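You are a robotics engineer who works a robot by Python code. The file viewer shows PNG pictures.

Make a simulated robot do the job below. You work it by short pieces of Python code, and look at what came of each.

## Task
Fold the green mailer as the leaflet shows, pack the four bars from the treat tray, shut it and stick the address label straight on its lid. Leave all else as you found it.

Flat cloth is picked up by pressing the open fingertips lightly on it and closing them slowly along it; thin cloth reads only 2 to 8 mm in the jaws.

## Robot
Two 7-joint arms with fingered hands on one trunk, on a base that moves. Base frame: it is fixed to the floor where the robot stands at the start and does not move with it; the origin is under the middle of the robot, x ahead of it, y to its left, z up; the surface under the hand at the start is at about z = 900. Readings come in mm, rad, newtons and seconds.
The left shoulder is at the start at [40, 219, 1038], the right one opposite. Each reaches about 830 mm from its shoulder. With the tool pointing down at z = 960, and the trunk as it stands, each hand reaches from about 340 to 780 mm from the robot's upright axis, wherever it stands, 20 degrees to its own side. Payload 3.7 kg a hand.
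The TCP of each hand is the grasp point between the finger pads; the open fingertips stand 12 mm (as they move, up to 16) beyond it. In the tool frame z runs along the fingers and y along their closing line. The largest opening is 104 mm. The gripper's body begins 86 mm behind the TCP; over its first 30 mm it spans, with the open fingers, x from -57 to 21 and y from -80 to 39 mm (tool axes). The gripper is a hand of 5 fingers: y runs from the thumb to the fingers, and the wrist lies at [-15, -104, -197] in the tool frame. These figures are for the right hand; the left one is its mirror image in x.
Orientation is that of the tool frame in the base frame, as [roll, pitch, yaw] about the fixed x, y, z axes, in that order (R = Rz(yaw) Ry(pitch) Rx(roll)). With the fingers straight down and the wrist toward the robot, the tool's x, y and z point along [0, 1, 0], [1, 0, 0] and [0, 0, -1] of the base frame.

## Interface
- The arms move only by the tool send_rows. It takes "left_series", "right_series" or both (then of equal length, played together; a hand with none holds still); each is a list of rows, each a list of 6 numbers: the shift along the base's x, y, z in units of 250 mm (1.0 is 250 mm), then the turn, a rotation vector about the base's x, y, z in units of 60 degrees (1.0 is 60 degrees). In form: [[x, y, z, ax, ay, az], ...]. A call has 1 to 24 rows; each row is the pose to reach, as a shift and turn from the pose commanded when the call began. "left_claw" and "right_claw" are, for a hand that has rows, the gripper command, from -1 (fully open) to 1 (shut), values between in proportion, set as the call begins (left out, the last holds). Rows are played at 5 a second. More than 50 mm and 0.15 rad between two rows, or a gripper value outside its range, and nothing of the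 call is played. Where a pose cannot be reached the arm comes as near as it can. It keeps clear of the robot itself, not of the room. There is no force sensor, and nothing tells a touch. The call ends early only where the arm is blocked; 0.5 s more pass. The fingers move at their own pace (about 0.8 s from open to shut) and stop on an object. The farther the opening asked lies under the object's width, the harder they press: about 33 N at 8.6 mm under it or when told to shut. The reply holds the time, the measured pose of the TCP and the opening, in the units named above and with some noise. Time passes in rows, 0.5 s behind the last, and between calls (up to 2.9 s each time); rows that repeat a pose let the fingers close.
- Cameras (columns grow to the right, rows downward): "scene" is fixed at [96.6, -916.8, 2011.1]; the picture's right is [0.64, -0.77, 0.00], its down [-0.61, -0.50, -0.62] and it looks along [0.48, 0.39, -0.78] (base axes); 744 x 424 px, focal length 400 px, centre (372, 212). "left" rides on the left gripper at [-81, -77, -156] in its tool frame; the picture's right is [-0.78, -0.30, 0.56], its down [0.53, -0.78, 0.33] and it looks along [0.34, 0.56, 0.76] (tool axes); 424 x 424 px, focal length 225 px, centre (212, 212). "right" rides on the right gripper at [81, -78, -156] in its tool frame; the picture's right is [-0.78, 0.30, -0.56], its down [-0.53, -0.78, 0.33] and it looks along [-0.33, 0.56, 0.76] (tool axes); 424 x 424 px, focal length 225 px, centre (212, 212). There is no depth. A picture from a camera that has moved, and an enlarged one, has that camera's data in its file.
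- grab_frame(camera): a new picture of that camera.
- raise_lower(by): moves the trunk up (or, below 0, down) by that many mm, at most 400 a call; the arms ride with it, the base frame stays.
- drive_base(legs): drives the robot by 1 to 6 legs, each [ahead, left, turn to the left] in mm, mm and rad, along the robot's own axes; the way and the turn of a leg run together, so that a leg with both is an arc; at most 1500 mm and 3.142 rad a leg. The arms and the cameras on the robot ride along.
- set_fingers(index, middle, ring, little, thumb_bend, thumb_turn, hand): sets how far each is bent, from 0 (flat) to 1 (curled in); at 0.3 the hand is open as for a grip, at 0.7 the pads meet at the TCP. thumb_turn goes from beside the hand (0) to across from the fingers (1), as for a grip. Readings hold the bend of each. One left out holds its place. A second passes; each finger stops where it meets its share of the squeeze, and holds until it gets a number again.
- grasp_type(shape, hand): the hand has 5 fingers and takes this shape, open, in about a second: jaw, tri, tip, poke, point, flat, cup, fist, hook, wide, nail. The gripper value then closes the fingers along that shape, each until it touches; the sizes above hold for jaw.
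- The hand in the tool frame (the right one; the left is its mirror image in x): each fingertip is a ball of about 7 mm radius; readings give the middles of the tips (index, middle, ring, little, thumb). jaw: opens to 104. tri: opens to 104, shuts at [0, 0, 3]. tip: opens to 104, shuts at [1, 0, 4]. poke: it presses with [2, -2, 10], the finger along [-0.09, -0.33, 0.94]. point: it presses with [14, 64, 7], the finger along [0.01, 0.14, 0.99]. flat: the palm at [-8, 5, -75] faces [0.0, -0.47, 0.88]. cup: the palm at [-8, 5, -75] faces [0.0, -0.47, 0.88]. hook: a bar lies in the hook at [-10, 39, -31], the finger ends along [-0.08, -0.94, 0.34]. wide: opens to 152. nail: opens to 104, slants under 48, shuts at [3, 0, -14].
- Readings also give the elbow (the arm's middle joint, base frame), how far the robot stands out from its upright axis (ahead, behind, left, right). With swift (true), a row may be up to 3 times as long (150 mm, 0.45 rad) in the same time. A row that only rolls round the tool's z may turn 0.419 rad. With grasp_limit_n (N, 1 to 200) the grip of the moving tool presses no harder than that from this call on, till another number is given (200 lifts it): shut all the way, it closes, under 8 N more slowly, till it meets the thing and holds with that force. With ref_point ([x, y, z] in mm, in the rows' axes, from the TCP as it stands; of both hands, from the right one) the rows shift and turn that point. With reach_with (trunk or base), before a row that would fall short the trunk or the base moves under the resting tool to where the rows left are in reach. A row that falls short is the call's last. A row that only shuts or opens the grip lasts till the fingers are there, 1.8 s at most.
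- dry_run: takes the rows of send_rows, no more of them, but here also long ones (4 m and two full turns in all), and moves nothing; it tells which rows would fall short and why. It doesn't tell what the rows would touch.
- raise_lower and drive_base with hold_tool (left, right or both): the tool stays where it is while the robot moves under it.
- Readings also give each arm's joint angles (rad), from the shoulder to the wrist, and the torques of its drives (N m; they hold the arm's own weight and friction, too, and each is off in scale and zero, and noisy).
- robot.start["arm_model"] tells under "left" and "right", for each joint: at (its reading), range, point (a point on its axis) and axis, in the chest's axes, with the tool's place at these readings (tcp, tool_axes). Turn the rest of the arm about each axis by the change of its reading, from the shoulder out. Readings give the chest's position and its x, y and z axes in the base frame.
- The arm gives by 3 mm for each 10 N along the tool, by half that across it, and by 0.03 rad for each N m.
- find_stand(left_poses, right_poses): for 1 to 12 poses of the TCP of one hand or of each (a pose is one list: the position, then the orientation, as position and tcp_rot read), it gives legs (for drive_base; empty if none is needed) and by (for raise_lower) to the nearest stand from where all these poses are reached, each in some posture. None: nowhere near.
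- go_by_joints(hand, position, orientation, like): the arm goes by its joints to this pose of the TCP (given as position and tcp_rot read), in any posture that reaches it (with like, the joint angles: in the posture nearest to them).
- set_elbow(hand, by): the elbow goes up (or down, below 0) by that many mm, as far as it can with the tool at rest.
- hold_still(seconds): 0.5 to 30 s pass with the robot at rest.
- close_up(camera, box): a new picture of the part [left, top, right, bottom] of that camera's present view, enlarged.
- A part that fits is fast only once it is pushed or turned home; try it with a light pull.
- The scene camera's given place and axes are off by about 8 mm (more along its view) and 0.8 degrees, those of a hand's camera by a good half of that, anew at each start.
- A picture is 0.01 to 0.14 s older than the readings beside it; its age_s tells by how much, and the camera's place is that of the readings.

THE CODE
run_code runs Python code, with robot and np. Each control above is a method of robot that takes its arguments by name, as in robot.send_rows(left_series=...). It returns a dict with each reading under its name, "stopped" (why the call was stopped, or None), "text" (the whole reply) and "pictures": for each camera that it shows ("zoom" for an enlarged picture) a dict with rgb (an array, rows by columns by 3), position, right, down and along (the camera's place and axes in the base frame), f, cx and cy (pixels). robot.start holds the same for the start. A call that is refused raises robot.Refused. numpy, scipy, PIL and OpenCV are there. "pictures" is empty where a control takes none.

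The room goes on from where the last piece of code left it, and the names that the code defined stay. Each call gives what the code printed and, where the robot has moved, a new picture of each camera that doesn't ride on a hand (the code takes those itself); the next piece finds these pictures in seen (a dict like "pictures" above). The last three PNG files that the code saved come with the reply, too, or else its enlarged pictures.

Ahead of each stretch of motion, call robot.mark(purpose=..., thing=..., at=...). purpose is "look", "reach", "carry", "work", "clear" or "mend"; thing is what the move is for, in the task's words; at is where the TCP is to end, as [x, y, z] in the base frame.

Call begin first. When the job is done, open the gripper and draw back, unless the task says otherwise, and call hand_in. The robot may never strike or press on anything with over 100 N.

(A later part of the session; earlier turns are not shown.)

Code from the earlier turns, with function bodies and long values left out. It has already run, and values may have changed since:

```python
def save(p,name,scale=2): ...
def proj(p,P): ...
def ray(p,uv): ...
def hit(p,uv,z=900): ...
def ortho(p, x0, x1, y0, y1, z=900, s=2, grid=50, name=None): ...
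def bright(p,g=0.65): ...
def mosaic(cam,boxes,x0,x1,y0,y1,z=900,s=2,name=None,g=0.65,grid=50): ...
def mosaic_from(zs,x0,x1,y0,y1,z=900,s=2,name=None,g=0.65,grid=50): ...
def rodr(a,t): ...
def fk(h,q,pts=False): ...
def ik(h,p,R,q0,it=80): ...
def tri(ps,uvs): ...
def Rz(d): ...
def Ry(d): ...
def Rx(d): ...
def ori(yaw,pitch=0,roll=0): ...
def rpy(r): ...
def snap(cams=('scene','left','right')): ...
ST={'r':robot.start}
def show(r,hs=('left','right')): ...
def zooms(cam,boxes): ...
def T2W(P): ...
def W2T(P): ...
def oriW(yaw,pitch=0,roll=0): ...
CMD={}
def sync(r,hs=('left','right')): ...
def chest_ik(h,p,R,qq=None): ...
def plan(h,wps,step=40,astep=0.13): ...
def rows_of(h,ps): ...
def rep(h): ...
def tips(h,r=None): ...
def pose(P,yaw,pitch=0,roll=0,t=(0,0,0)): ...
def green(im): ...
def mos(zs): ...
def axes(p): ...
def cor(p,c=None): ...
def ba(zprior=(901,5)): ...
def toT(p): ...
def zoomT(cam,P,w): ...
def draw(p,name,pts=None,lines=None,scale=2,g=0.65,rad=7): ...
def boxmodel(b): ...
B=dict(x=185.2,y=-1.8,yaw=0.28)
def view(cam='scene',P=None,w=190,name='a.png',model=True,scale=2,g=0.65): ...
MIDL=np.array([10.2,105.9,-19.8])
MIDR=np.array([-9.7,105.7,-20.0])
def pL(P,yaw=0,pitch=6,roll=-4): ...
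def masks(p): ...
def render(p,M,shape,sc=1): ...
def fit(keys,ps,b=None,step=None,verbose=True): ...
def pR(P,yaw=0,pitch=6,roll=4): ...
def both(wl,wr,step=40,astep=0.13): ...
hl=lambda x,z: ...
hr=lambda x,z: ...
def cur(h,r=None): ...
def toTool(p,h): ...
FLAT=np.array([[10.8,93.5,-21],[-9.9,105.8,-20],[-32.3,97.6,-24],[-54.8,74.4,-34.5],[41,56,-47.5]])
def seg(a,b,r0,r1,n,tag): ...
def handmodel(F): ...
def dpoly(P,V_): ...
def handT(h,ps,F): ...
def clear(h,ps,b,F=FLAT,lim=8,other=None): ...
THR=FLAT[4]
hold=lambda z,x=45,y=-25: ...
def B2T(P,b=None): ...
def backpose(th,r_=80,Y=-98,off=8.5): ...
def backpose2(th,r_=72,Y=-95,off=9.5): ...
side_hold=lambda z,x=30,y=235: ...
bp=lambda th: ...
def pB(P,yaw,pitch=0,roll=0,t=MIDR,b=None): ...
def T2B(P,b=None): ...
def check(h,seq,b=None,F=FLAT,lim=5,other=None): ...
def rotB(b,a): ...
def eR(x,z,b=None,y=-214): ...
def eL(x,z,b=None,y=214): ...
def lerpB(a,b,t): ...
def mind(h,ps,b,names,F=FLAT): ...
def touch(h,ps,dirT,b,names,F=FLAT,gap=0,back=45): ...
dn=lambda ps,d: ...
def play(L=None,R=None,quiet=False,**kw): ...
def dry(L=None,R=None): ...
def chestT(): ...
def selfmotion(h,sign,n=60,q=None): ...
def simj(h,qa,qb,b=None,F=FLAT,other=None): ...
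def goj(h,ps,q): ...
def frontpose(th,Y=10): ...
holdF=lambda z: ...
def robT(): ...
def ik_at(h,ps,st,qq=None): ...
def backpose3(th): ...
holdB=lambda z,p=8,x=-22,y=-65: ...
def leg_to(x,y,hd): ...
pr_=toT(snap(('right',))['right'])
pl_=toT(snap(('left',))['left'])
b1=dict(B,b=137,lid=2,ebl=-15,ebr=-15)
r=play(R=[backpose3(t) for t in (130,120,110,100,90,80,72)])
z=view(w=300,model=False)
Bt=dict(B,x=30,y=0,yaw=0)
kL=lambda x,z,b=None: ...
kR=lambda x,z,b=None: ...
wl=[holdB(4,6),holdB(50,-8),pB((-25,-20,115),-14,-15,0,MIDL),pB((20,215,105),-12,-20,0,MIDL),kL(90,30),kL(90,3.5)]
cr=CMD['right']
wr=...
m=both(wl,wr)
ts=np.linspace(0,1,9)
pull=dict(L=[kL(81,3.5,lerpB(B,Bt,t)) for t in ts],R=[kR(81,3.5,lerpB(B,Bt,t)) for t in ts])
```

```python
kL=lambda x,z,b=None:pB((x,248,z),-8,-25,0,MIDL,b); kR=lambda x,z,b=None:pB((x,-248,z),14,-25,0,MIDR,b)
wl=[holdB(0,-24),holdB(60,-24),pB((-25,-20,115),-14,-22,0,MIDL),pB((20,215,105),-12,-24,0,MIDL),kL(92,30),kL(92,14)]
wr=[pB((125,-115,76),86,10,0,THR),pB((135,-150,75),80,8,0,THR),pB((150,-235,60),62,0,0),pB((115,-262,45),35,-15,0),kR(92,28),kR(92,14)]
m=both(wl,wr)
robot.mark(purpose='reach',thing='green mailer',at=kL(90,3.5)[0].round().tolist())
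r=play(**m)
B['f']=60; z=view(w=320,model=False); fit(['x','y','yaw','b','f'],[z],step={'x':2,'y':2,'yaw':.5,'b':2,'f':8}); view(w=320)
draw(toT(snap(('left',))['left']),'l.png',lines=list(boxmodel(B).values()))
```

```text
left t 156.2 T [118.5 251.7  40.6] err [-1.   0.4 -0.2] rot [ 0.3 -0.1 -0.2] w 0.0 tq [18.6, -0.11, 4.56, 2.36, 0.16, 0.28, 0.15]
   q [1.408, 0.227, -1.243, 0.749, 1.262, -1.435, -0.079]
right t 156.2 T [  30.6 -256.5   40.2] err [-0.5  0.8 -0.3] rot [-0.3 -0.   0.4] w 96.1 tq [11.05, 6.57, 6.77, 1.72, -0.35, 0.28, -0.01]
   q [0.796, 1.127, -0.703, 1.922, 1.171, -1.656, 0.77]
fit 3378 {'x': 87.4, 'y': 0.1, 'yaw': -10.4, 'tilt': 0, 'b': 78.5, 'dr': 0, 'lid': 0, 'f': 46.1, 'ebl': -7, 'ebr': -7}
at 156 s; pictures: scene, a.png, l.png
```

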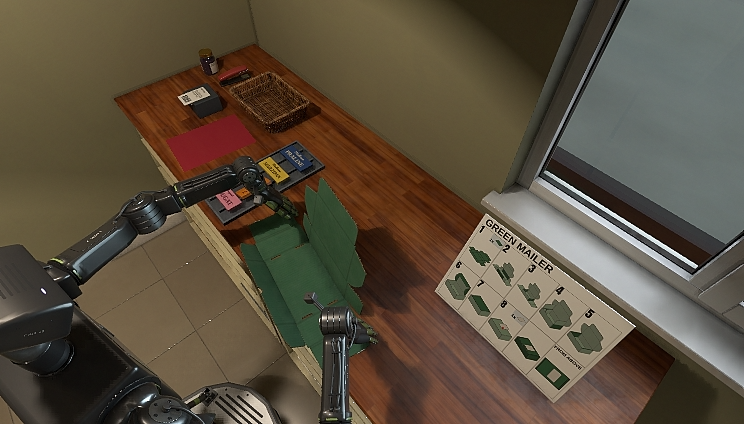

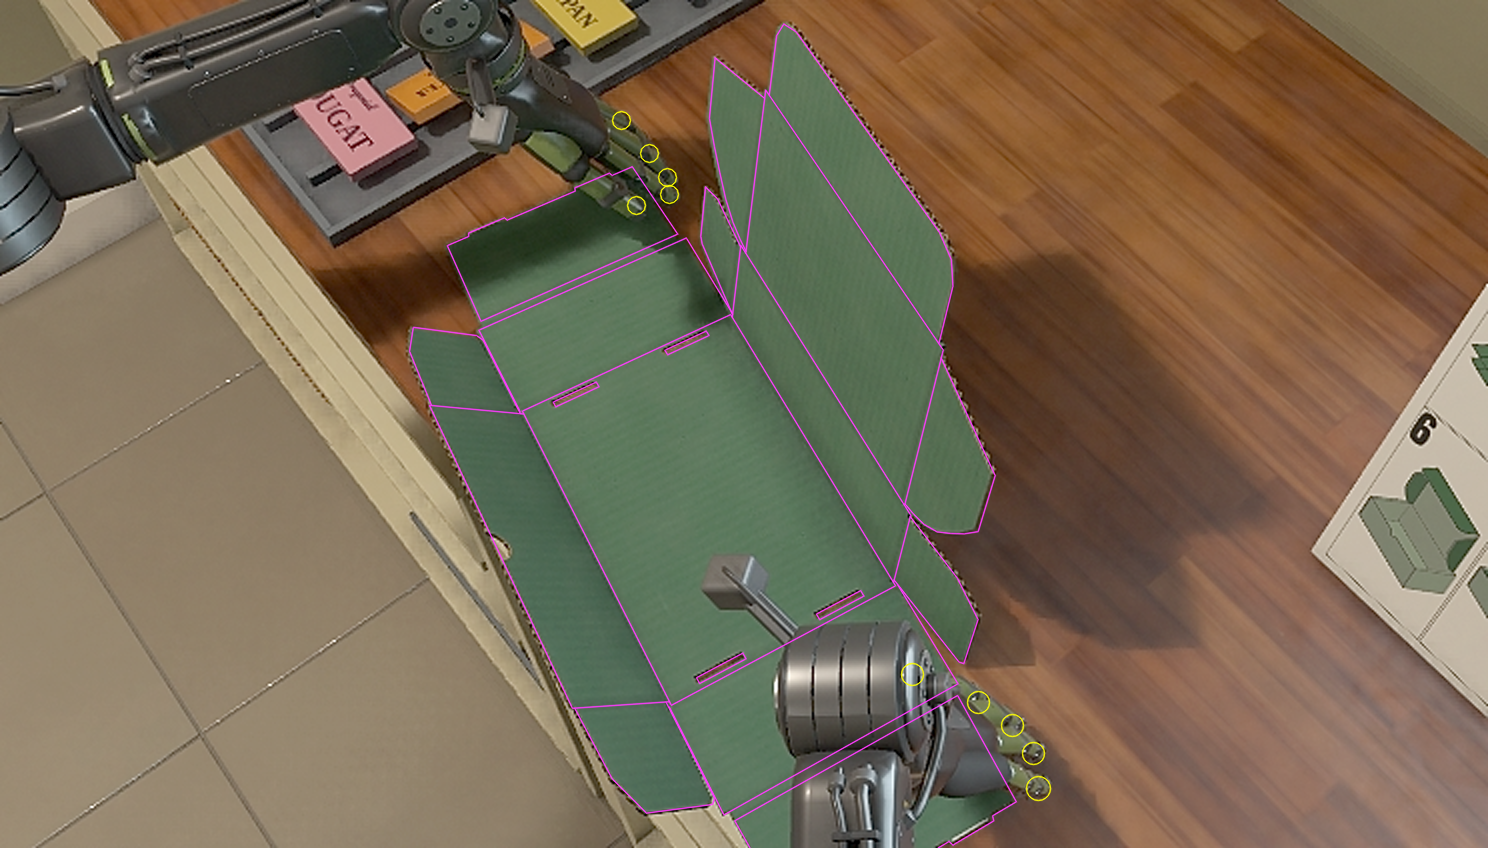

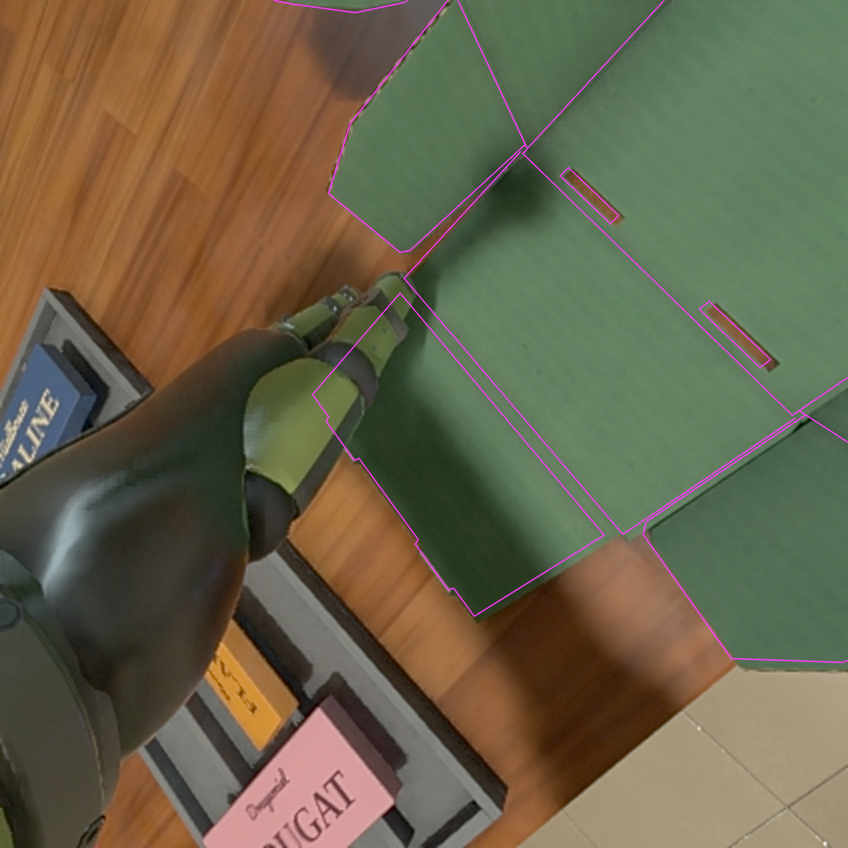

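```python
Bt=dict(B,x=30,y=0,yaw=0)
ts=np.linspace(0,1,9)
pull=dict(L=[kL(90,3.5)]+[kL(81,3.5,lerpB(B,Bt,t)) for t in ts],R=[kR(90,3.5)]+[kR(81,3.5,lerpB(B,Bt,t)) for t in ts])
robot.mark(purpose='work',thing='green mailer',at=pull['L'][-1][0].round().tolist())
r=play(**pull)
B.update(Bt); z=view(w=320,model=False); fit(['x','y','yaw','b','f'],[z],step={'x':4,'y':4,'yaw':1,'b':2,'f':4}); view(w=320)
```

```text
left t 158.7 T [  5.6 252.3  32.6] err [-0.7 -0.1  2.3] rot [ 0.1 -0.2 -0.1] w 0.0 tq [13.95, 0.62, 5.75, 1.36, 0.22, -0.16, 0.02]
   q [1.262, 0.614, -1.229, 1.525, 1.213, -1.522, 0.461]
right t 158.7 T [   7.8 -262.5   31.6] err [0.3 1.3 1.6] rot [-0.3 -0.8 -0.1] w 96.1 tq [7.34, 6.24, 4.4, 1.6, 0.16, 0.24, -0.03]
   q [0.723, 1.204, -0.696, 2.004, 1.204, -1.566, 0.642]
fit 1638 {'x': 29.0, 'y': -0.8, 'yaw': 0.2, 'tilt': 0, 'b': 75.5, 'dr': 0, 'lid': 0, 'f': 47.5, 'ebl': -7, 'ebr': -7}
at 159 s; pictures: scene, a.png
```

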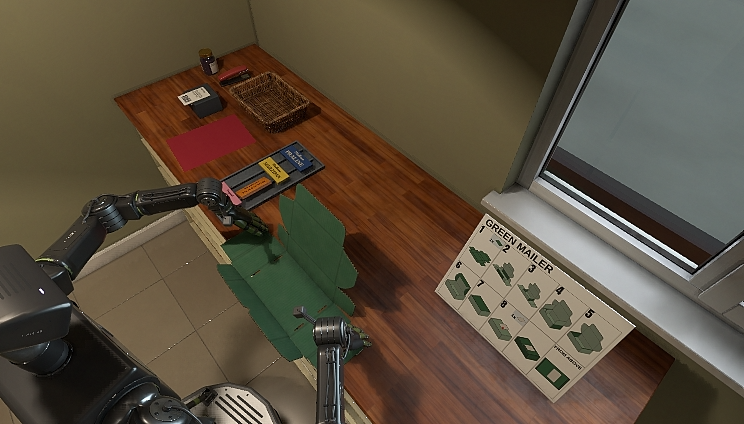

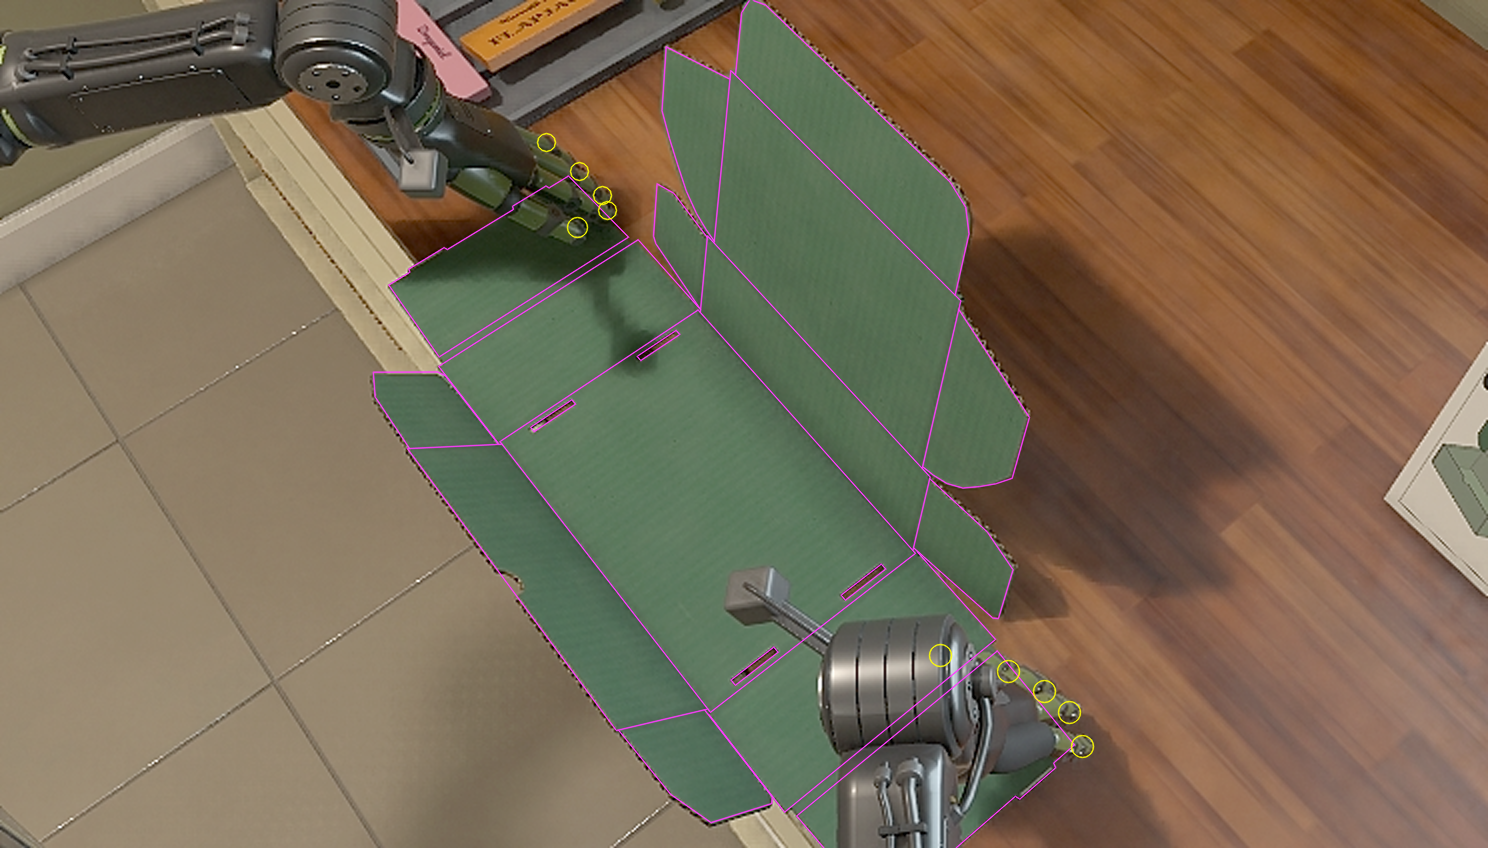

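```python
JAW=np.array([[5.8,58,2.5],[-11,59,4.5],[-27.8,59,0.2],[-42.7,57.2,-18.4],[0.2,-59,1.3]])
holdR=lambda z,x=14,y=-42:pB((x,y,z),88,1.2,0,(0,0,0))
holdL=lambda z,x=14,y=42:pB((x,y,z),-88,1.2,0,(0,0,0))
wl=[kL(88,40),pB((-20,262,105),-25,-12,0,MIDL),pB((-130,235,105),-50,0,0,MIDL)]
wr=[kR(88,40),pB((20,-225,120),45,-5,0,(0,0,0)),holdR(75,y=-80)]
m=both(wl,wr)
for i,(a,c) in enumerate(zip(m['L'],m['R'])):
    x=clear('left',a,B,lim=6),clear('right',c,B,lim=6,F=FLAT if i<2 else JAW)
    if x[0] or x[1]: print(i,x)
print(clear('right',holdR(12),dict(B,f=142,b=90),F=JAW,lim=10))
if dry(**m):
    robot.mark(purpose='reach',thing='base of the green mailer',at=holdR(7)[0].round().tolist())
    r=play(L=m['L'][:5],R=m['R'][:5],quiet=True)
    r=robot.grasp_type(shape='jaw',hand='right')
    r=robot.set_fingers(index=0,middle=1,ring=1,little=1,thumb_bend=1,thumb_turn=1,hand='left'); ST['r']=r
    r=play(L=m['L'][5:],R=m['R'][5:])
    for h in ('left','right'): print(r[h+'_bend'],r[h+'_fingertips'])
    PL,RL=cur('left'); z=zoomT('scene',PL+RL@[0,20,-60],150); draw(z,'a.png',pts=tips('left'),g=.55)
    save(bright(snap(('left',))['left']),'l.png')
```

```text
{'base': ('thumb', -1.1), 'b': ('little', 8.5), 'lid': ('palm', 4.9), 'dr': ('wrist', -5.0), 'table': ('thumb', 1.5)}
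every row is in reach
left t 166.3 T [-177.9  309.    85. ] err [ 0.1  1.  -0.2] rot [0.  0.  0.1] w 44.9 tq [6.33, 5.17, 5.71, 0.31, 0.35, 0.59, 0.14]
   q [0.939, 1.504, -0.962, 2.218, 1.813, -0.991, -0.494]
right t 166.3 T [ 41.8 -79.4  74.1] err [-1.5  1.4 -0.9] rot [-0.  -0.5 -0. ] w 96.6 tq [13.42, 3.78, 6.16, 2.55, 0.31, 0.69, 0.03]
   q [0.894, 0.791, -0.695, 1.775, 1.517, -1.412, -0.562]
[0.01, 1.0, 1.0, 0.99, 1.0, 0.93] [[-12.1, 96.0, -24.8], [10.1, -7.6, -57.8], [25.5, -10.5, -61.5], [39.3, -12.0, -66.4], [-11.2, 35.9, -34.1]]
[0.31, 0.3, 0.3, 0.3, 0.33, 0.97] [[5.6, 58.8, 1.9], [-10.8, 59.6, 4.7], [-28.0, 59.0, 0.2], [-42.4, 57.9, -18.8], [-0.1, -59.3, 1.5]]
at 168 s; pictures: scene, a.png, l.png
```

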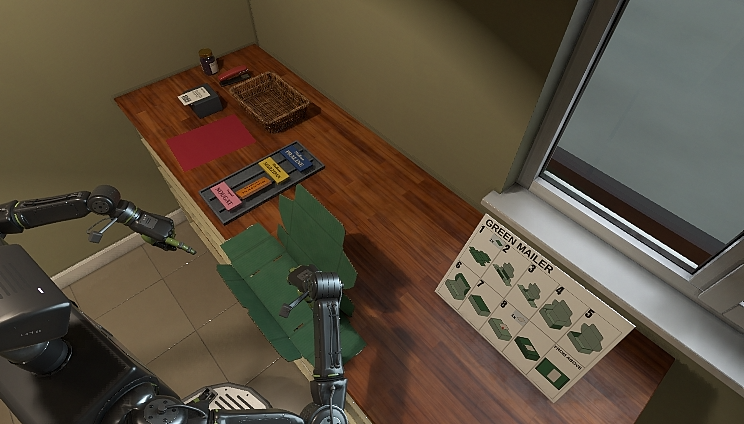

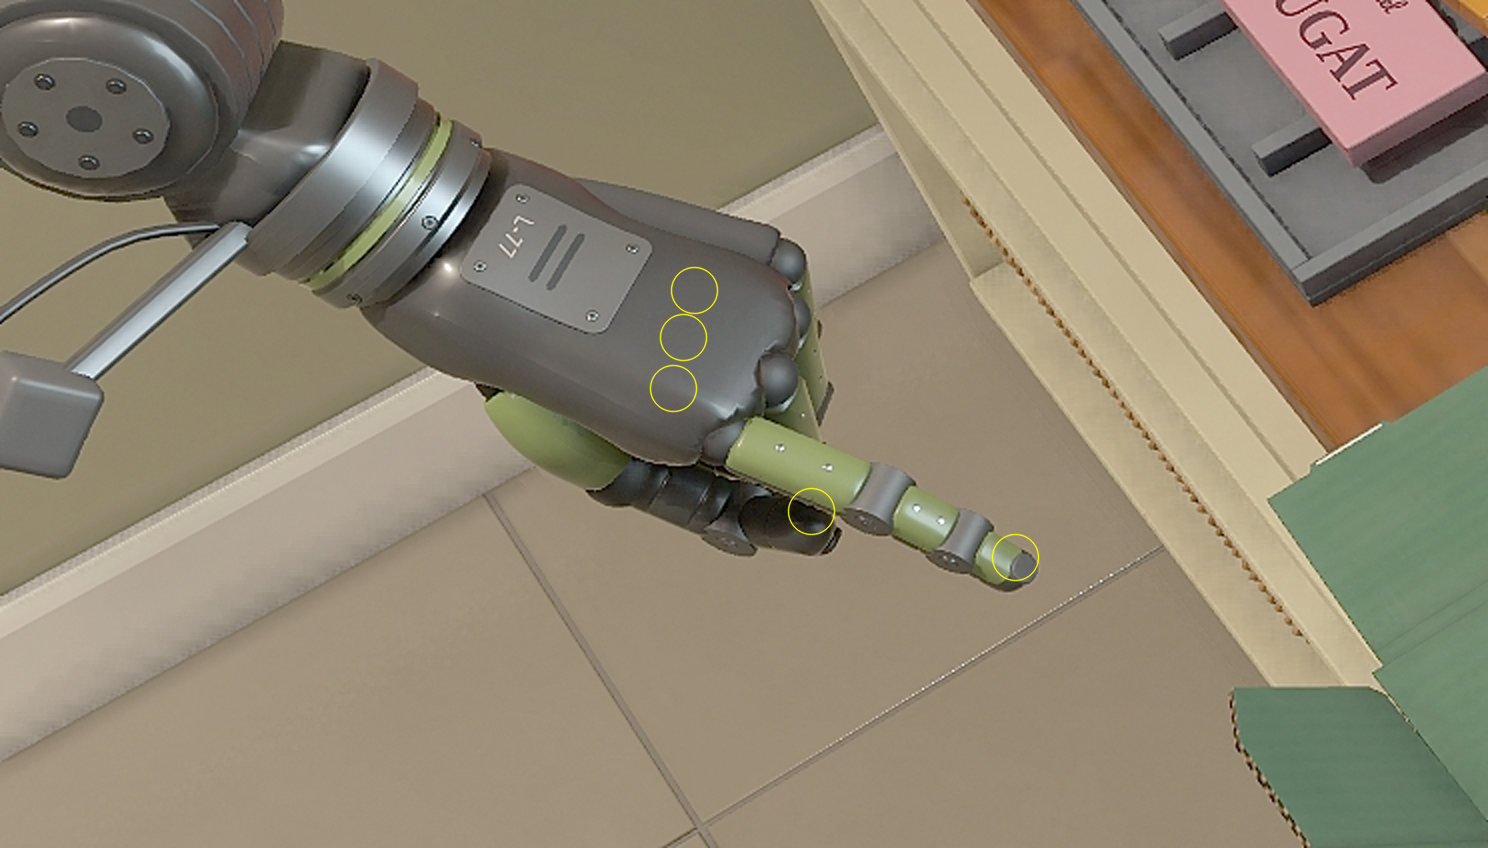

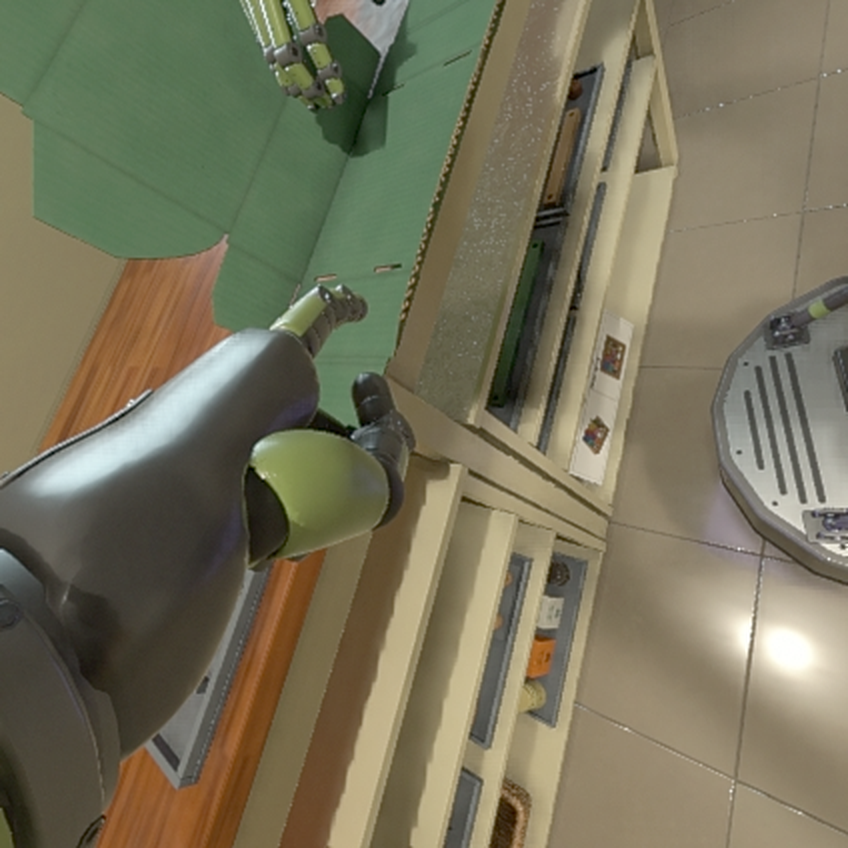

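```python
POINT=np.array([[11.3,94,-21.8],[-10,-7.6,-57.8],[-25.5,-10.5,-61.5],[-39.3,-12,-66.4],[11.2,35.9,-34.1]])
IDX={'right':POINT[0],'left':POINT[0]*[-1,1,1]}
SG={'left':1,'right':-1}
def pI(h,P,yaw,pitch=0,roll=0,b=None): return pB(P,-SG[h]*yaw,pitch,roll,IDX[h],b)   # yaw>0: pointing inward
def wallframe(w,th):
    s=-1 if w=='f' else 1; a=np.radians(th)
    return np.array([79*s,0,1.8]),np.array([s*np.cos(a),0,np.sin(a)]),np.array([-s*np.sin(a),0,np.cos(a)])
def frontI(h,th,Y):
    o,u,n=wallframe('f',th); yaw=np.interp(th,[40,95,141],[64,58,45]); pit=np.interp(th,[40,90,141],[14,8,-6])
    ps=pI(h,o+[0,Y,0]+u*62-n*8.5,yaw,pit)
    return touch(h,ps,n@Rz(B['yaw']).T,dict(B,f=th),['f'],F=POINT,back=25)
def earpose(h,w,al,th=None,l=56,hh=24):
    t=SG[h]; th=B[w] if th is None else th; o,u,n=wallframe(w,th); a=np.radians(al); ey=np.array([0,t,0.])
    v=np.cos(a)*ey+np.sin(a)*n; mm=np.cos(a)*n-np.sin(a)*ey
    if w=='f': yaw=np.interp(al,[0,60,90,150],[55,70,85,105]); pit=np.interp(al,[0,90,150],[0,-6,-12])
    else: yaw=np.interp(al,[-10,45,90,150],[78,80,72,62]); pit=np.interp(al,[0,90,150],[0,-6,-12])
    k='e'+w+h[0]
    ps=pI(h,o+ey*120.3+v*l+u*hh-mm*8.5,yaw,pit)
    return touch(h,ps,mm@Rz(B['yaw']).T,dict(B,**{w:th,k:al}),[k],F=POINT,back=20)
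oth=(holdR(11),JAW)
def rpt(h,res,b,F=POINT,other=None,tag=''):
    ps,w,s=res; q,e,er=chest_ik(h,*ps); print(tag,w,s,{k:v for k,v in clear(h,ps,b,F=F,other=other).items() if v[1]!=0.2 and k!=w.split(':')[0]},'q4 %.2f q6 %.2f'%(q[3],q[5]),'IK %.0f'%e if e>1 else '')
for th in (42,60,80,100,120,140): rpt('left',frontI('left',th,-20),dict(B,f=th),other=oth,tag=th)
for al in (0,30,60,90,120,148): rpt('left',earpose('left','f',al,82),dict(B,f=82,efl=al),other=oth,tag=al)
for al in (-8,30,60,90,120,148): rpt('left',earpose('left','b',al,75),dict(B,f=82,b=75,efl=88,ebl=al),other=oth,tag=al)
```

```text
42 f:little -25 {} q4 2.21 q6 -0.76 
60 f:little -23.3 {} q4 2.24 q6 -0.87 
80 f:little -10.0 {} q4 2.20 q6 -0.97 
100 f:index 0.5 {} q4 2.12 q6 -1.09 
120 f:index 0.5 {} q4 2.07 q6 -1.22 
140 f:index 0.5 {} q4 2.00 q6 -1.34 
0 efl:index 0.5 {} q4 1.99 q6 -0.99 
30 efl:index 0.5 {} q4 1.79 q6 -1.16 
60 efl:index 0.5 {} q4 1.62 q6 -1.29 
90 efl:index 0.5 {} q4 1.36 q6 -1.45 
120 efl:index 0.5 {} q4 1.26 q6 -1.53 
148 efl:index 0.5 {} q4 1.24 q6 -1.59 
-8 ebl:index -15.9 {} q4 0.03 q6 -1.47 IK 19
30 ebl:index 0.5 {} q4 0.72 q6 -1.47 
60 ebl:index 0.5 {} q4 1.04 q6 -1.43 
90 ebl:index 0.5 {} q4 1.28 q6 -1.37 
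120 ebl:index 0.5 {} q4 1.37 q6 -1.36 
148 ebl:index 0.5 {} q4 1.35 q6 -1.37
at 168 s; pictures: none, as the robot has not moved
```

```python
def frontI(h,th,Y):
    o,u,n=wallframe('f',th); yaw=np.interp(th,[40,95,141],[40,48,45]); pit=np.interp(th,[40,90,141],[12,6,-6])
    ps=pI(h,o+[0,Y,0]+u*np.interp(th,[40,90],[67,63])-n*8.5,yaw,pit)
    return touch(h,ps,n@Rz(B['yaw']).T,dict(B,f=th),['f'],F=POINT,back=25)
def earpose(h,w,al,th=None,l=56,hh=24):
    t=SG[h]; th=B[w] if th is None else th; o,u,n=wallframe(w,th); a=np.radians(al); ey=np.array([0,t,0.])
    v=np.cos(a)*ey+np.sin(a)*n; mm=np.cos(a)*n-np.sin(a)*ey
    if w=='f': yaw=np.interp(al,[0,60,90,150],[50,70,85,105]); pit=np.interp(al,[0,90,150],[0,-6,-12])
    else: yaw=np.interp(al,[-10,45,90,150],[70,76,72,62]); pit=np.interp(al,[0,90,150],[0,-6,-12]); l=np.interp(al,[-10,30],[63,l])
    k='e'+w+h[0]
    ps=pI(h,o+ey*120.3+v*l+u*hh-mm*8.5,yaw,pit)
    return touch(h,ps,mm@Rz(B['yaw']).T,dict(B,**{w:th,k:al}),[k],F=POINT,back=20)
for th in (36,45,60,80,100,120,140): rpt('left',frontI('left',th,-35),dict(B,f=th),other=oth,tag=th)
for al in (-18,-8,10,30,60): rpt('left',earpose('left','b',al,75),dict(B,f=82,b=75,efl=88,ebl=al),other=oth,tag=al)
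f0=frontI('left',36,-35)[0]
Lp=plan('left',[pI('left',(-175,110,60),48,6),dn(f0,(-25,10,0)),f0]); Rr=plan('right',[holdR(25),holdR(13)])+[holdR(9),holdR(6)]
check('left',Lp,F=POINT); check('right',Rr,F=JAW)
FW=[frontI('left',t,-35)[0] for t in (45,55,65,75,85,95,105,115,124,132,138,142)]
dry(L=Lp+FW,R=Rr)
```

```text
36 f:index -1.0 {} q4 2.45 q6 -1.18 
45 f:index 0.5 {} q4 2.44 q6 -1.20 
60 f:index 0.5 {} q4 2.40 q6 -1.20 
80 f:index 0.5 {} q4 2.31 q6 -1.19 
100 f:index 0.5 {} q4 2.20 q6 -1.21 
120 f:index 0.5 {} q4 2.10 q6 -1.29 
140 f:index 0.5 {} q4 1.99 q6 -1.35 
-18 ebl:index -20 {'table': ('index', 5.9)} q4 0.13 q6 -1.37 IK 5
-8 ebl:index -14.1 {} q4 0.38 q6 -1.38 
10 ebl:index -7.3 {} q4 0.67 q6 -1.40 
30 ebl:index -0.9 {} q4 0.88 q6 -1.41 
60 ebl:index 0.5 {} q4 1.10 q6 -1.40 
4 [-198.  147.   20.] {} IK 5
5 [-197.  111.   11.] {} IK 10
6 [-196.   75.    2.] {} IK 10
7 [-195.   38.   -7.] {} IK 3
2 [ 43. -43.  13.] {'base': ('thumb', -0.1), 'table': ('thumb', 2.5)}  
3 [ 43. -43.   9.] {'base': ('thumb', -4.1), 'table': ('thumb', -1.5)}  
4 [ 43. -43.   6.] {'base': ('thumb', -7.1), 'table': ('thumb', -4.5)}  
left hand would fall short: row 5, 6, 7, 8, 9 (row 5: joint 4 at its end (1 is at the shoulder); short by 29.0 mm and 0.035 rad; another posture of the arm reaches the last pose; with reach_with the robot looks for a place from which the rows are in reach)
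at 171 s; pictures: scene
```

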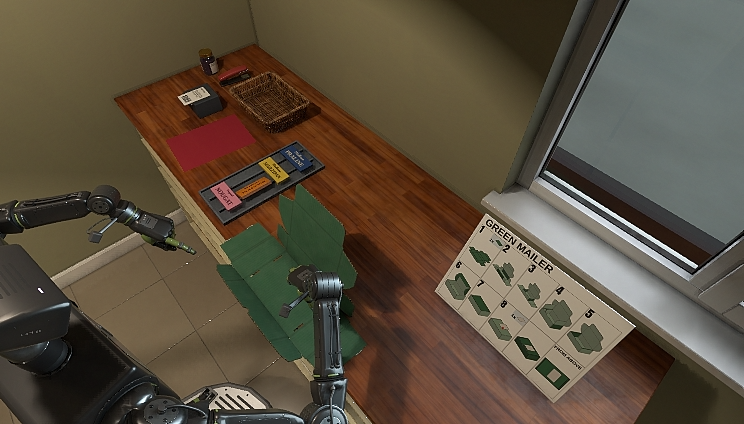

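```python
def frontI(h,th,Y):
    o,u,n=wallframe('f',th); yaw=np.interp(th,[40,95,141],[46,54,48]); pit=np.interp(th,[40,90,141],[16,10,-4])
    ps=pI(h,o+[0,Y,0]+u*np.interp(th,[40,90],[68,63])-n*8.5,yaw,pit)
    return touch(h,ps,n@Rz(B['yaw']).T,dict(B,f=th),['f'],F=POINT,back=25)
ths=(40,48,56,65,75,85,95,105,115,124,132,138,142)
FWr=[frontI('left',t,-45) for t in ths]; print([w[1] for w in FWr]); FW=[w[0] for w in FWr]
Lp=plan('left',[pI('left',(-172,190,45),60,12),pI('left',(-168,40,12),58,16),dn(FW[0],(-8,0,-8))])
check('left',Lp,F=POINT)
Rr=plan('right',[holdR(25),holdR(13)])+[holdR(9),holdR(6)]
if dry(L=Lp+FW,R=Rr):
    robot.mark(purpose='reach',thing='front wall of the green mailer',at=Lp[-1][0].round().tolist())
    r=play(L=Lp,R=Rr); print(T2B(tips('right')))
    if ST['ok']:
        robot.mark(purpose='work',thing='front wall of the green mailer',at=FW[-1][0].round().tolist())
        r=play(L=FW); rep('right')
        B['f']=140; z=view(w=300,model=False); fit(['x','y','yaw','b'],[z],step={'x':2,'y':2,'yaw':.5,'b':3}); view(w=300)
        draw(toT(snap(('right',))['right']),'r.png',lines=list(boxmodel(B).values()))
```

```text
['f:index', 'f:index', 'f:index', 'f:index', 'f:index', 'f:index', 'f:index', 'f:index', 'f:index', 'f:index', 'f:index', 'f:index', 'f:index']
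every row is in reach
left t 176.2 T [-167.8   20.7  -15.8] err [-1.7 -1.4  0. ] rot [ 0.3  0.1 -0.3] w 44.9 tq [7.37, 1.36, 3.49, 5.03, -0.14, 0.82, 0.08]
   q [0.504, 0.66, -1.162, 2.409, 0.407, -1.035, 0.426]
right t 176.2 T [ 42.6 -41.4  11.6] err [-0.6  1.3  5.6] rot [ 0.8 -0.9  0.1] w 101.3 tq [7.78, 3.58, 1.33, 0.02, -0.94, -0.38, -0.12]
   q [0.815, 0.693, -0.766, 1.71, 1.395, -1.292, -0.595]
[[  9.77  18.3   11.65]
 [ 26.23  18.65   9.13]
 [ 43.33  17.32  13.86]
 [ 57.38  15.1   33.02]
 [ 11.6  -99.87   8.05]]
left t 179.3 T [-62.5  31.1  33.2] err [-1.8 -1.2  1.5] rot [-0.6 -0.5 -0.7] w 45.7 tq [13.47, -0.46, 5.97, 2.04, -0.77, 0.58, 0.3]
   q [1.011, 0.396, -1.143, 1.981, 0.977, -1.36, 0.293]
right t 179.3 T [ 43.6 -42.2  11.9] err [0.4 0.6 5.9] rot [ 0.4 -0.8  0.2] w 92.7 tq [7.76, 3.35, 1.45, 0.92, -0.71, -0.17, -0.01]
fit 970 {'x': 26.6, 'y': -0.9, 'yaw': 0.1, 'tilt': 0, 'b': 75.3, 'dr': 0, 'lid': 0, 'f': 140, 'ebl': -7, 'ebr': -7}
at 184 s; pictures: scene, a.png, r.png
```

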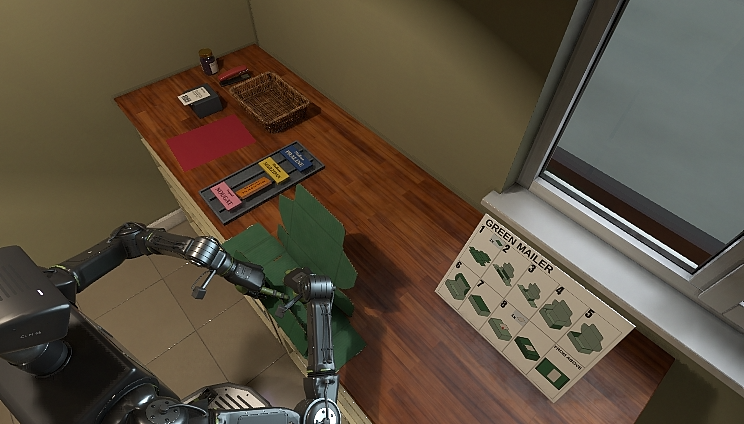

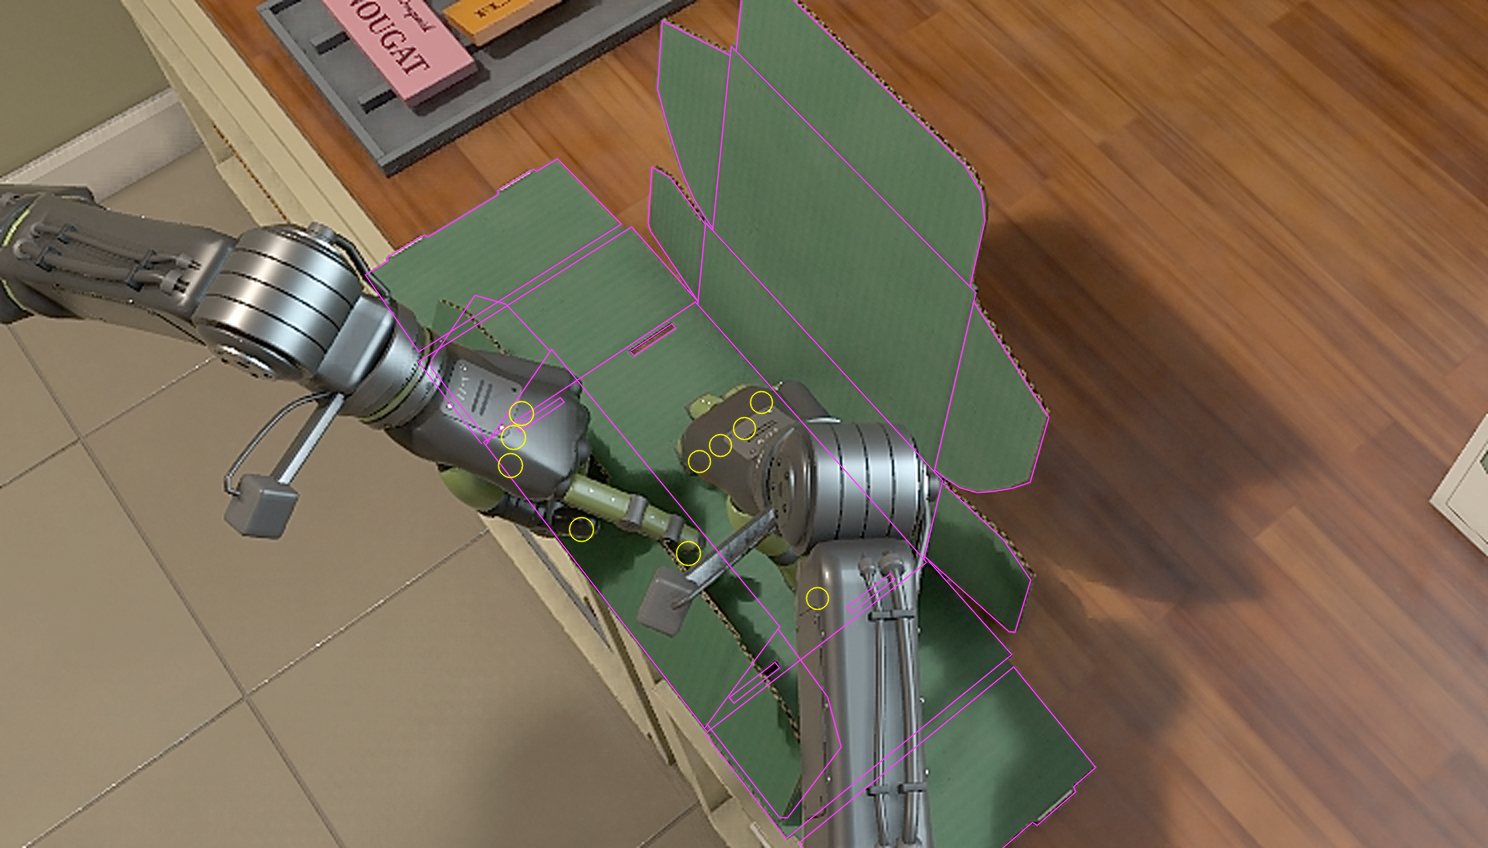

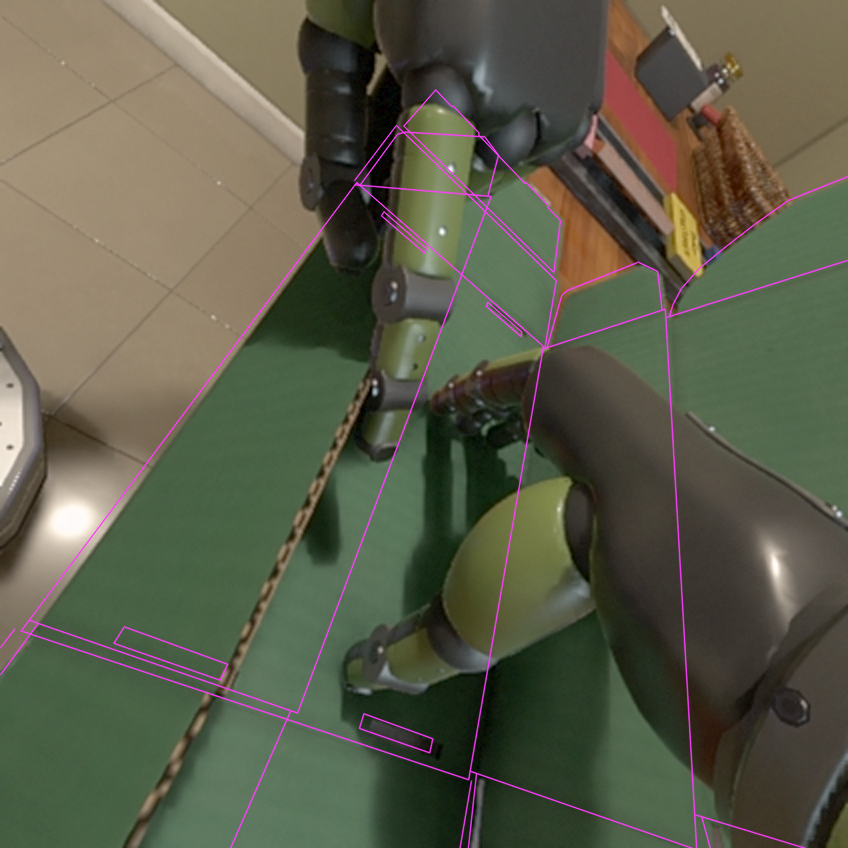

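```python
B['f']=124
z=zoomT('right',B2T((-30,-30,55)),170); draw(z,'r.png',lines=list(boxmodel(B).values()),pts=tips('left'))
z=zoomT('scene',B2T((-30,-25,55)),124); draw(z,'a.png',lines=list(boxmodel(B).values()),pts=tips('left'))
z=toT(snap(('left',))['left']); draw(z,'l.png',lines=list(boxmodel(B).values()),pts=tips('left'))
print(T2B(tips('left')),ST['r']['left_bend'],ST['r']['left_fingertips'])
```

```text
[[-33.1  -50.14  52.94]
 [-84.38  42.12  91.33]
 [-74.6   54.31  95.19]
 [-63.6   61.94  99.71]
 [-72.53  -3.57  65.25]] [0.0, 1.0, 1.0, 1.0, 1.0, 0.93] [[-12.4, 97.5, -25.2], [10.1, -7.6, -57.8], [25.5, -10.5, -61.5], [38.8, -9.2, -66.1], [-11.2, 35.9, -34.1]]
at 189 s; pictures: r.png, a.png, l.png
```

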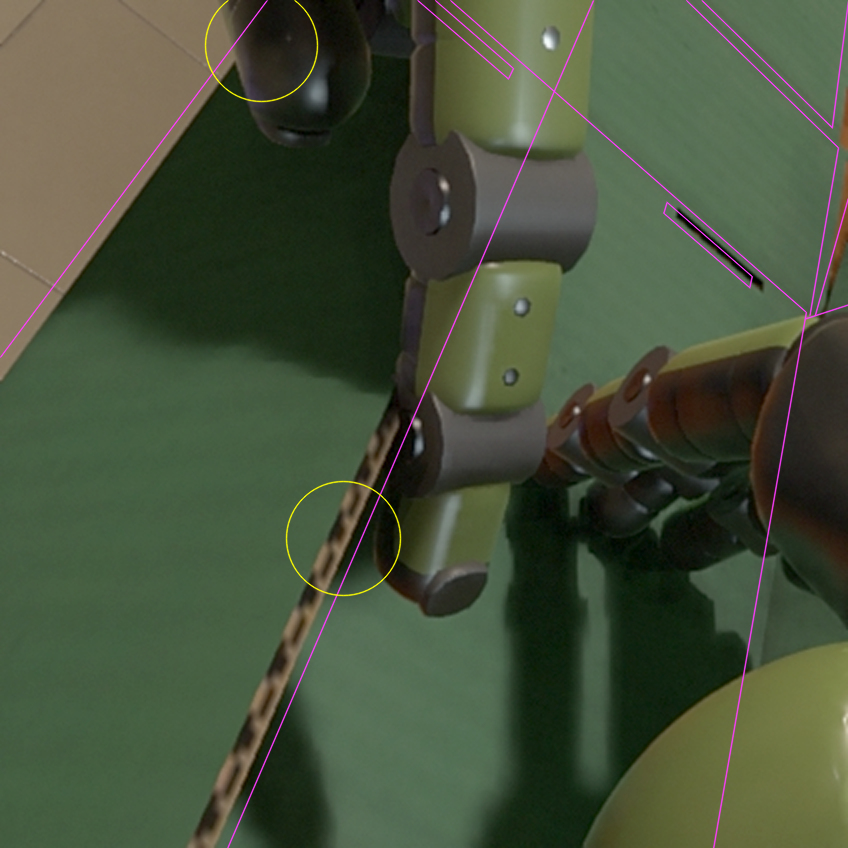

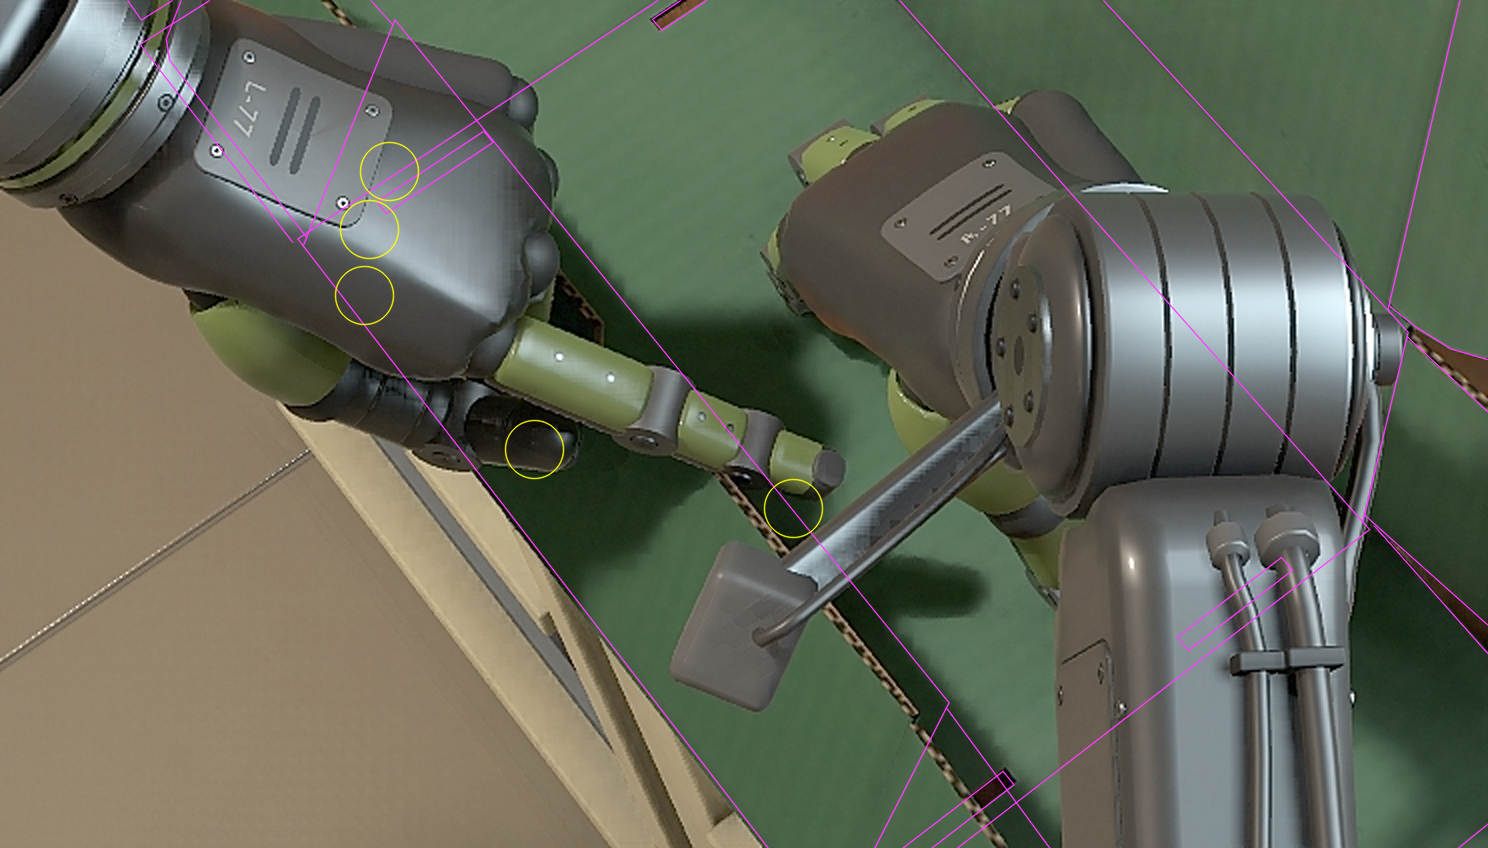

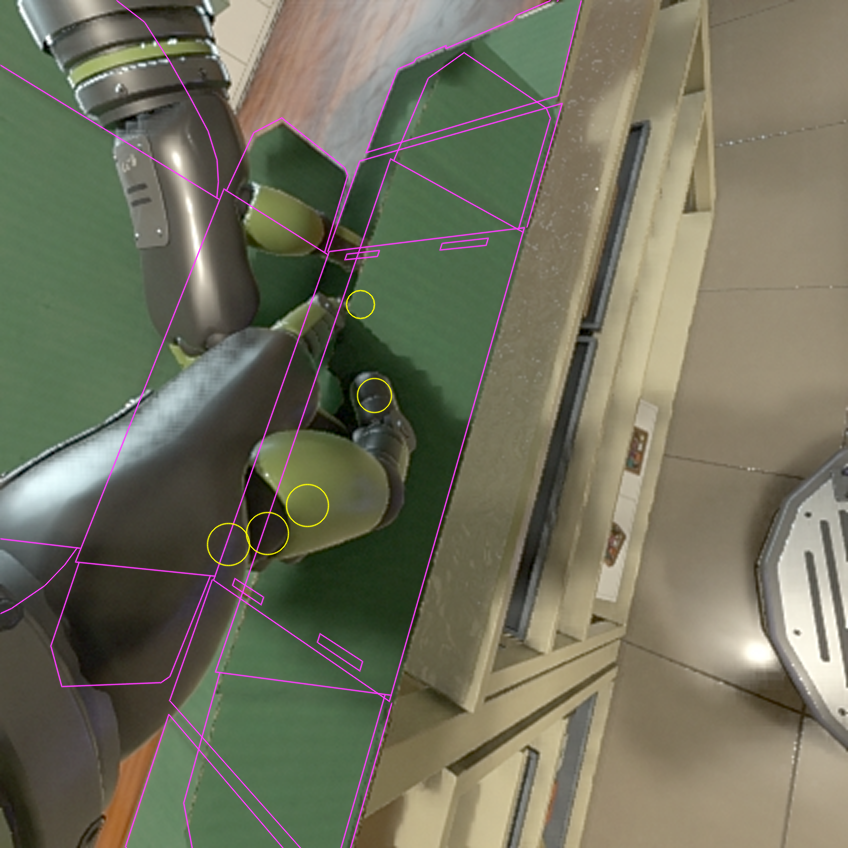

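```python
THP={'right':POINT[4],'left':POINT[4]*[-1,1,1]}
def frontTh(th,yaw,pit,Y=5,r_=56):
    o,u,n=wallframe('f',th)
    return pB(o+[0,Y,0]+u*r_-n*8.5,-yaw,pit,0,THP['left'])
for yaw,pit,Y in ((25,0,20),(15,5,30),(30,10,40),(20,10,60),(20,15,50),(35,10,70)):
    for th in (122,142):
        ps=frontTh(th,yaw,pit,Y); q,e,er=chest_ik('left',*ps); print(yaw,pit,Y,th,clear('left',ps,dict(B,f=th),F=POINT,other=(holdR(12),JAW),lim=6),round(q[3],2))
```

```text
25 0 20 122 {'f': ('ring', -3.5), 'other': ('index', 'index', -2.1)} 2.08
25 0 20 142 {'f': ('middle', -1.6), 'other': ('index', 'index', -9.9)} 2.0
15 5 30 122 {'f': ('index', -1.0), 'other': ('index', 'index', -2.4)} 2.15
15 5 30 142 {'f': ('thumb', -0.3), 'other': ('index', 'middle', -6.2)} 2.08
30 10 40 122 {'f': ('ring', -6.6), 'other': ('index', 'index', -1.2)} 2.14
30 10 40 142 {'f': ('middle', -3.5), 'other': ('index', 'index', -9.3)} 2.06
20 10 60 122 {'f': ('middle', -1.6), 'other': ('index', 'middle', 19.1)} 2.19
20 10 60 142 {'f': ('middle', -1.2), 'other': ('index', 'middle', 9.9)} 2.12
20 15 50 122 {'f': ('middle', -1.9), 'other': ('index', 'middle', 12.9)} 2.21
20 15 50 142 {'f': ('middle', -1.6), 'other': ('index', 'middle', 1.2)} 2.13
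35 10 70 122 {'f': ('ring', -9.4), 'efl': ('little', -6.5), 'other': ('index', 'index', 20.7)} 2.11
35 10 70 142 {'f': ('ring', -5.4), 'efl': ('little', -1.0), 'other': ('index', 'middle', 10.6)} 2.04
at 189 s; pictures: none, as the robot has not moved
```

```python
ft=lambda th:frontTh(th,22,10,66)
cl=CMD['left']
Lp=plan('left',[dn(cl,(-14,12,8)),ft(112)],step=25)+[ft(t) for t in (120,128,135,141,145)]
check('left',Lp[:-4],b=dict(B,f=122),F=POINT,other=(holdR(12),JAW))
back=[ft(t) for t in (135,120,105,90,75)]
if dry(L=Lp+back):
    robot.mark(purpose='mend',thing='front wall of the green mailer',at=Lp[-1][0].round().tolist())
    r=play(L=Lp); rep('right')
    pr_=toT(snap(('right',))['right']); draw(pr_,'r.png',lines=list(boxmodel(dict(B,f=141)).values()))
    r=play(L=back)
    B['f']=83; z=view(w=300,model=False); fit(['x','y','yaw','b','f'],[z],step={'x':2,'y':2,'yaw':.5,'b':3,'f':4}); draw(z,'a.png',lines=list(boxmodel(B).values()))
    pl_=toT(snap(('left',))['left']); draw(pl_,'l.png',lines=list(boxmodel(B).values()))
```

```text
0 [-75.  44.  40.] {'f': ('index', -7.8)}  
1 [-72.  55.  34.] {'f': ('index', -7.0)}  
2 [-69.  65.  28.] {'f': ('index', -8.6), 'other': ('index', 'index', 16.0)}  
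3 [-66.  76.  23.] {'f': ('index', -5.2), 'other': ('index', 'index', 17.0)}  
4 [-63.  86.  17.] {'f': ('index', -3.4)}  
5 [-55.  86.  15.] {'f': ('index', -1.2), 'other': ('index', 'middle', 23.6)}  
every row is in reach
left t 193.4 T [-36.8  88.4   5.1] err [-2.1  1.9  4. ] rot [-0.1 -0.7  0.3] w 45.5 tq [9.2, 1.11, 4.56, 1.18, -0.46, 0.81, 0.14]
   q [0.78, 0.569, -1.107, 2.128, 0.464, -1.216, 0.705]
right t 193.4 T [ 43.6 -41.3  12.2] err [0.5 1.5 6.2] rot [ 0.5 -1.1 -0.4] w 93.6 tq [7.25, 3.2, 0.67, 1.39, -0.08, -0.97, 0.02]
left t 196.0 T [-99.7  86.1  14.8] err [-1.3 -0.2  0.9] rot [-0.   0.1  0.1] w 47.2 tq [9.42, 1.35, 4.64, 3.35, -0.38, 0.54, 0.07]
   q [0.709, 0.639, -1.112, 2.358, 0.407, -1.342, 0.787]
fit 4609 {'x': 27.8, 'y': -0.5, 'yaw': -1.1, 'tilt': 0, 'b': 74.6, 'dr': 0, 'lid': 0, 'f': 85.1, 'ebl': -7, 'ebr': -7}
at 199 s; pictures: scene, r.png, a.png, l.png
```

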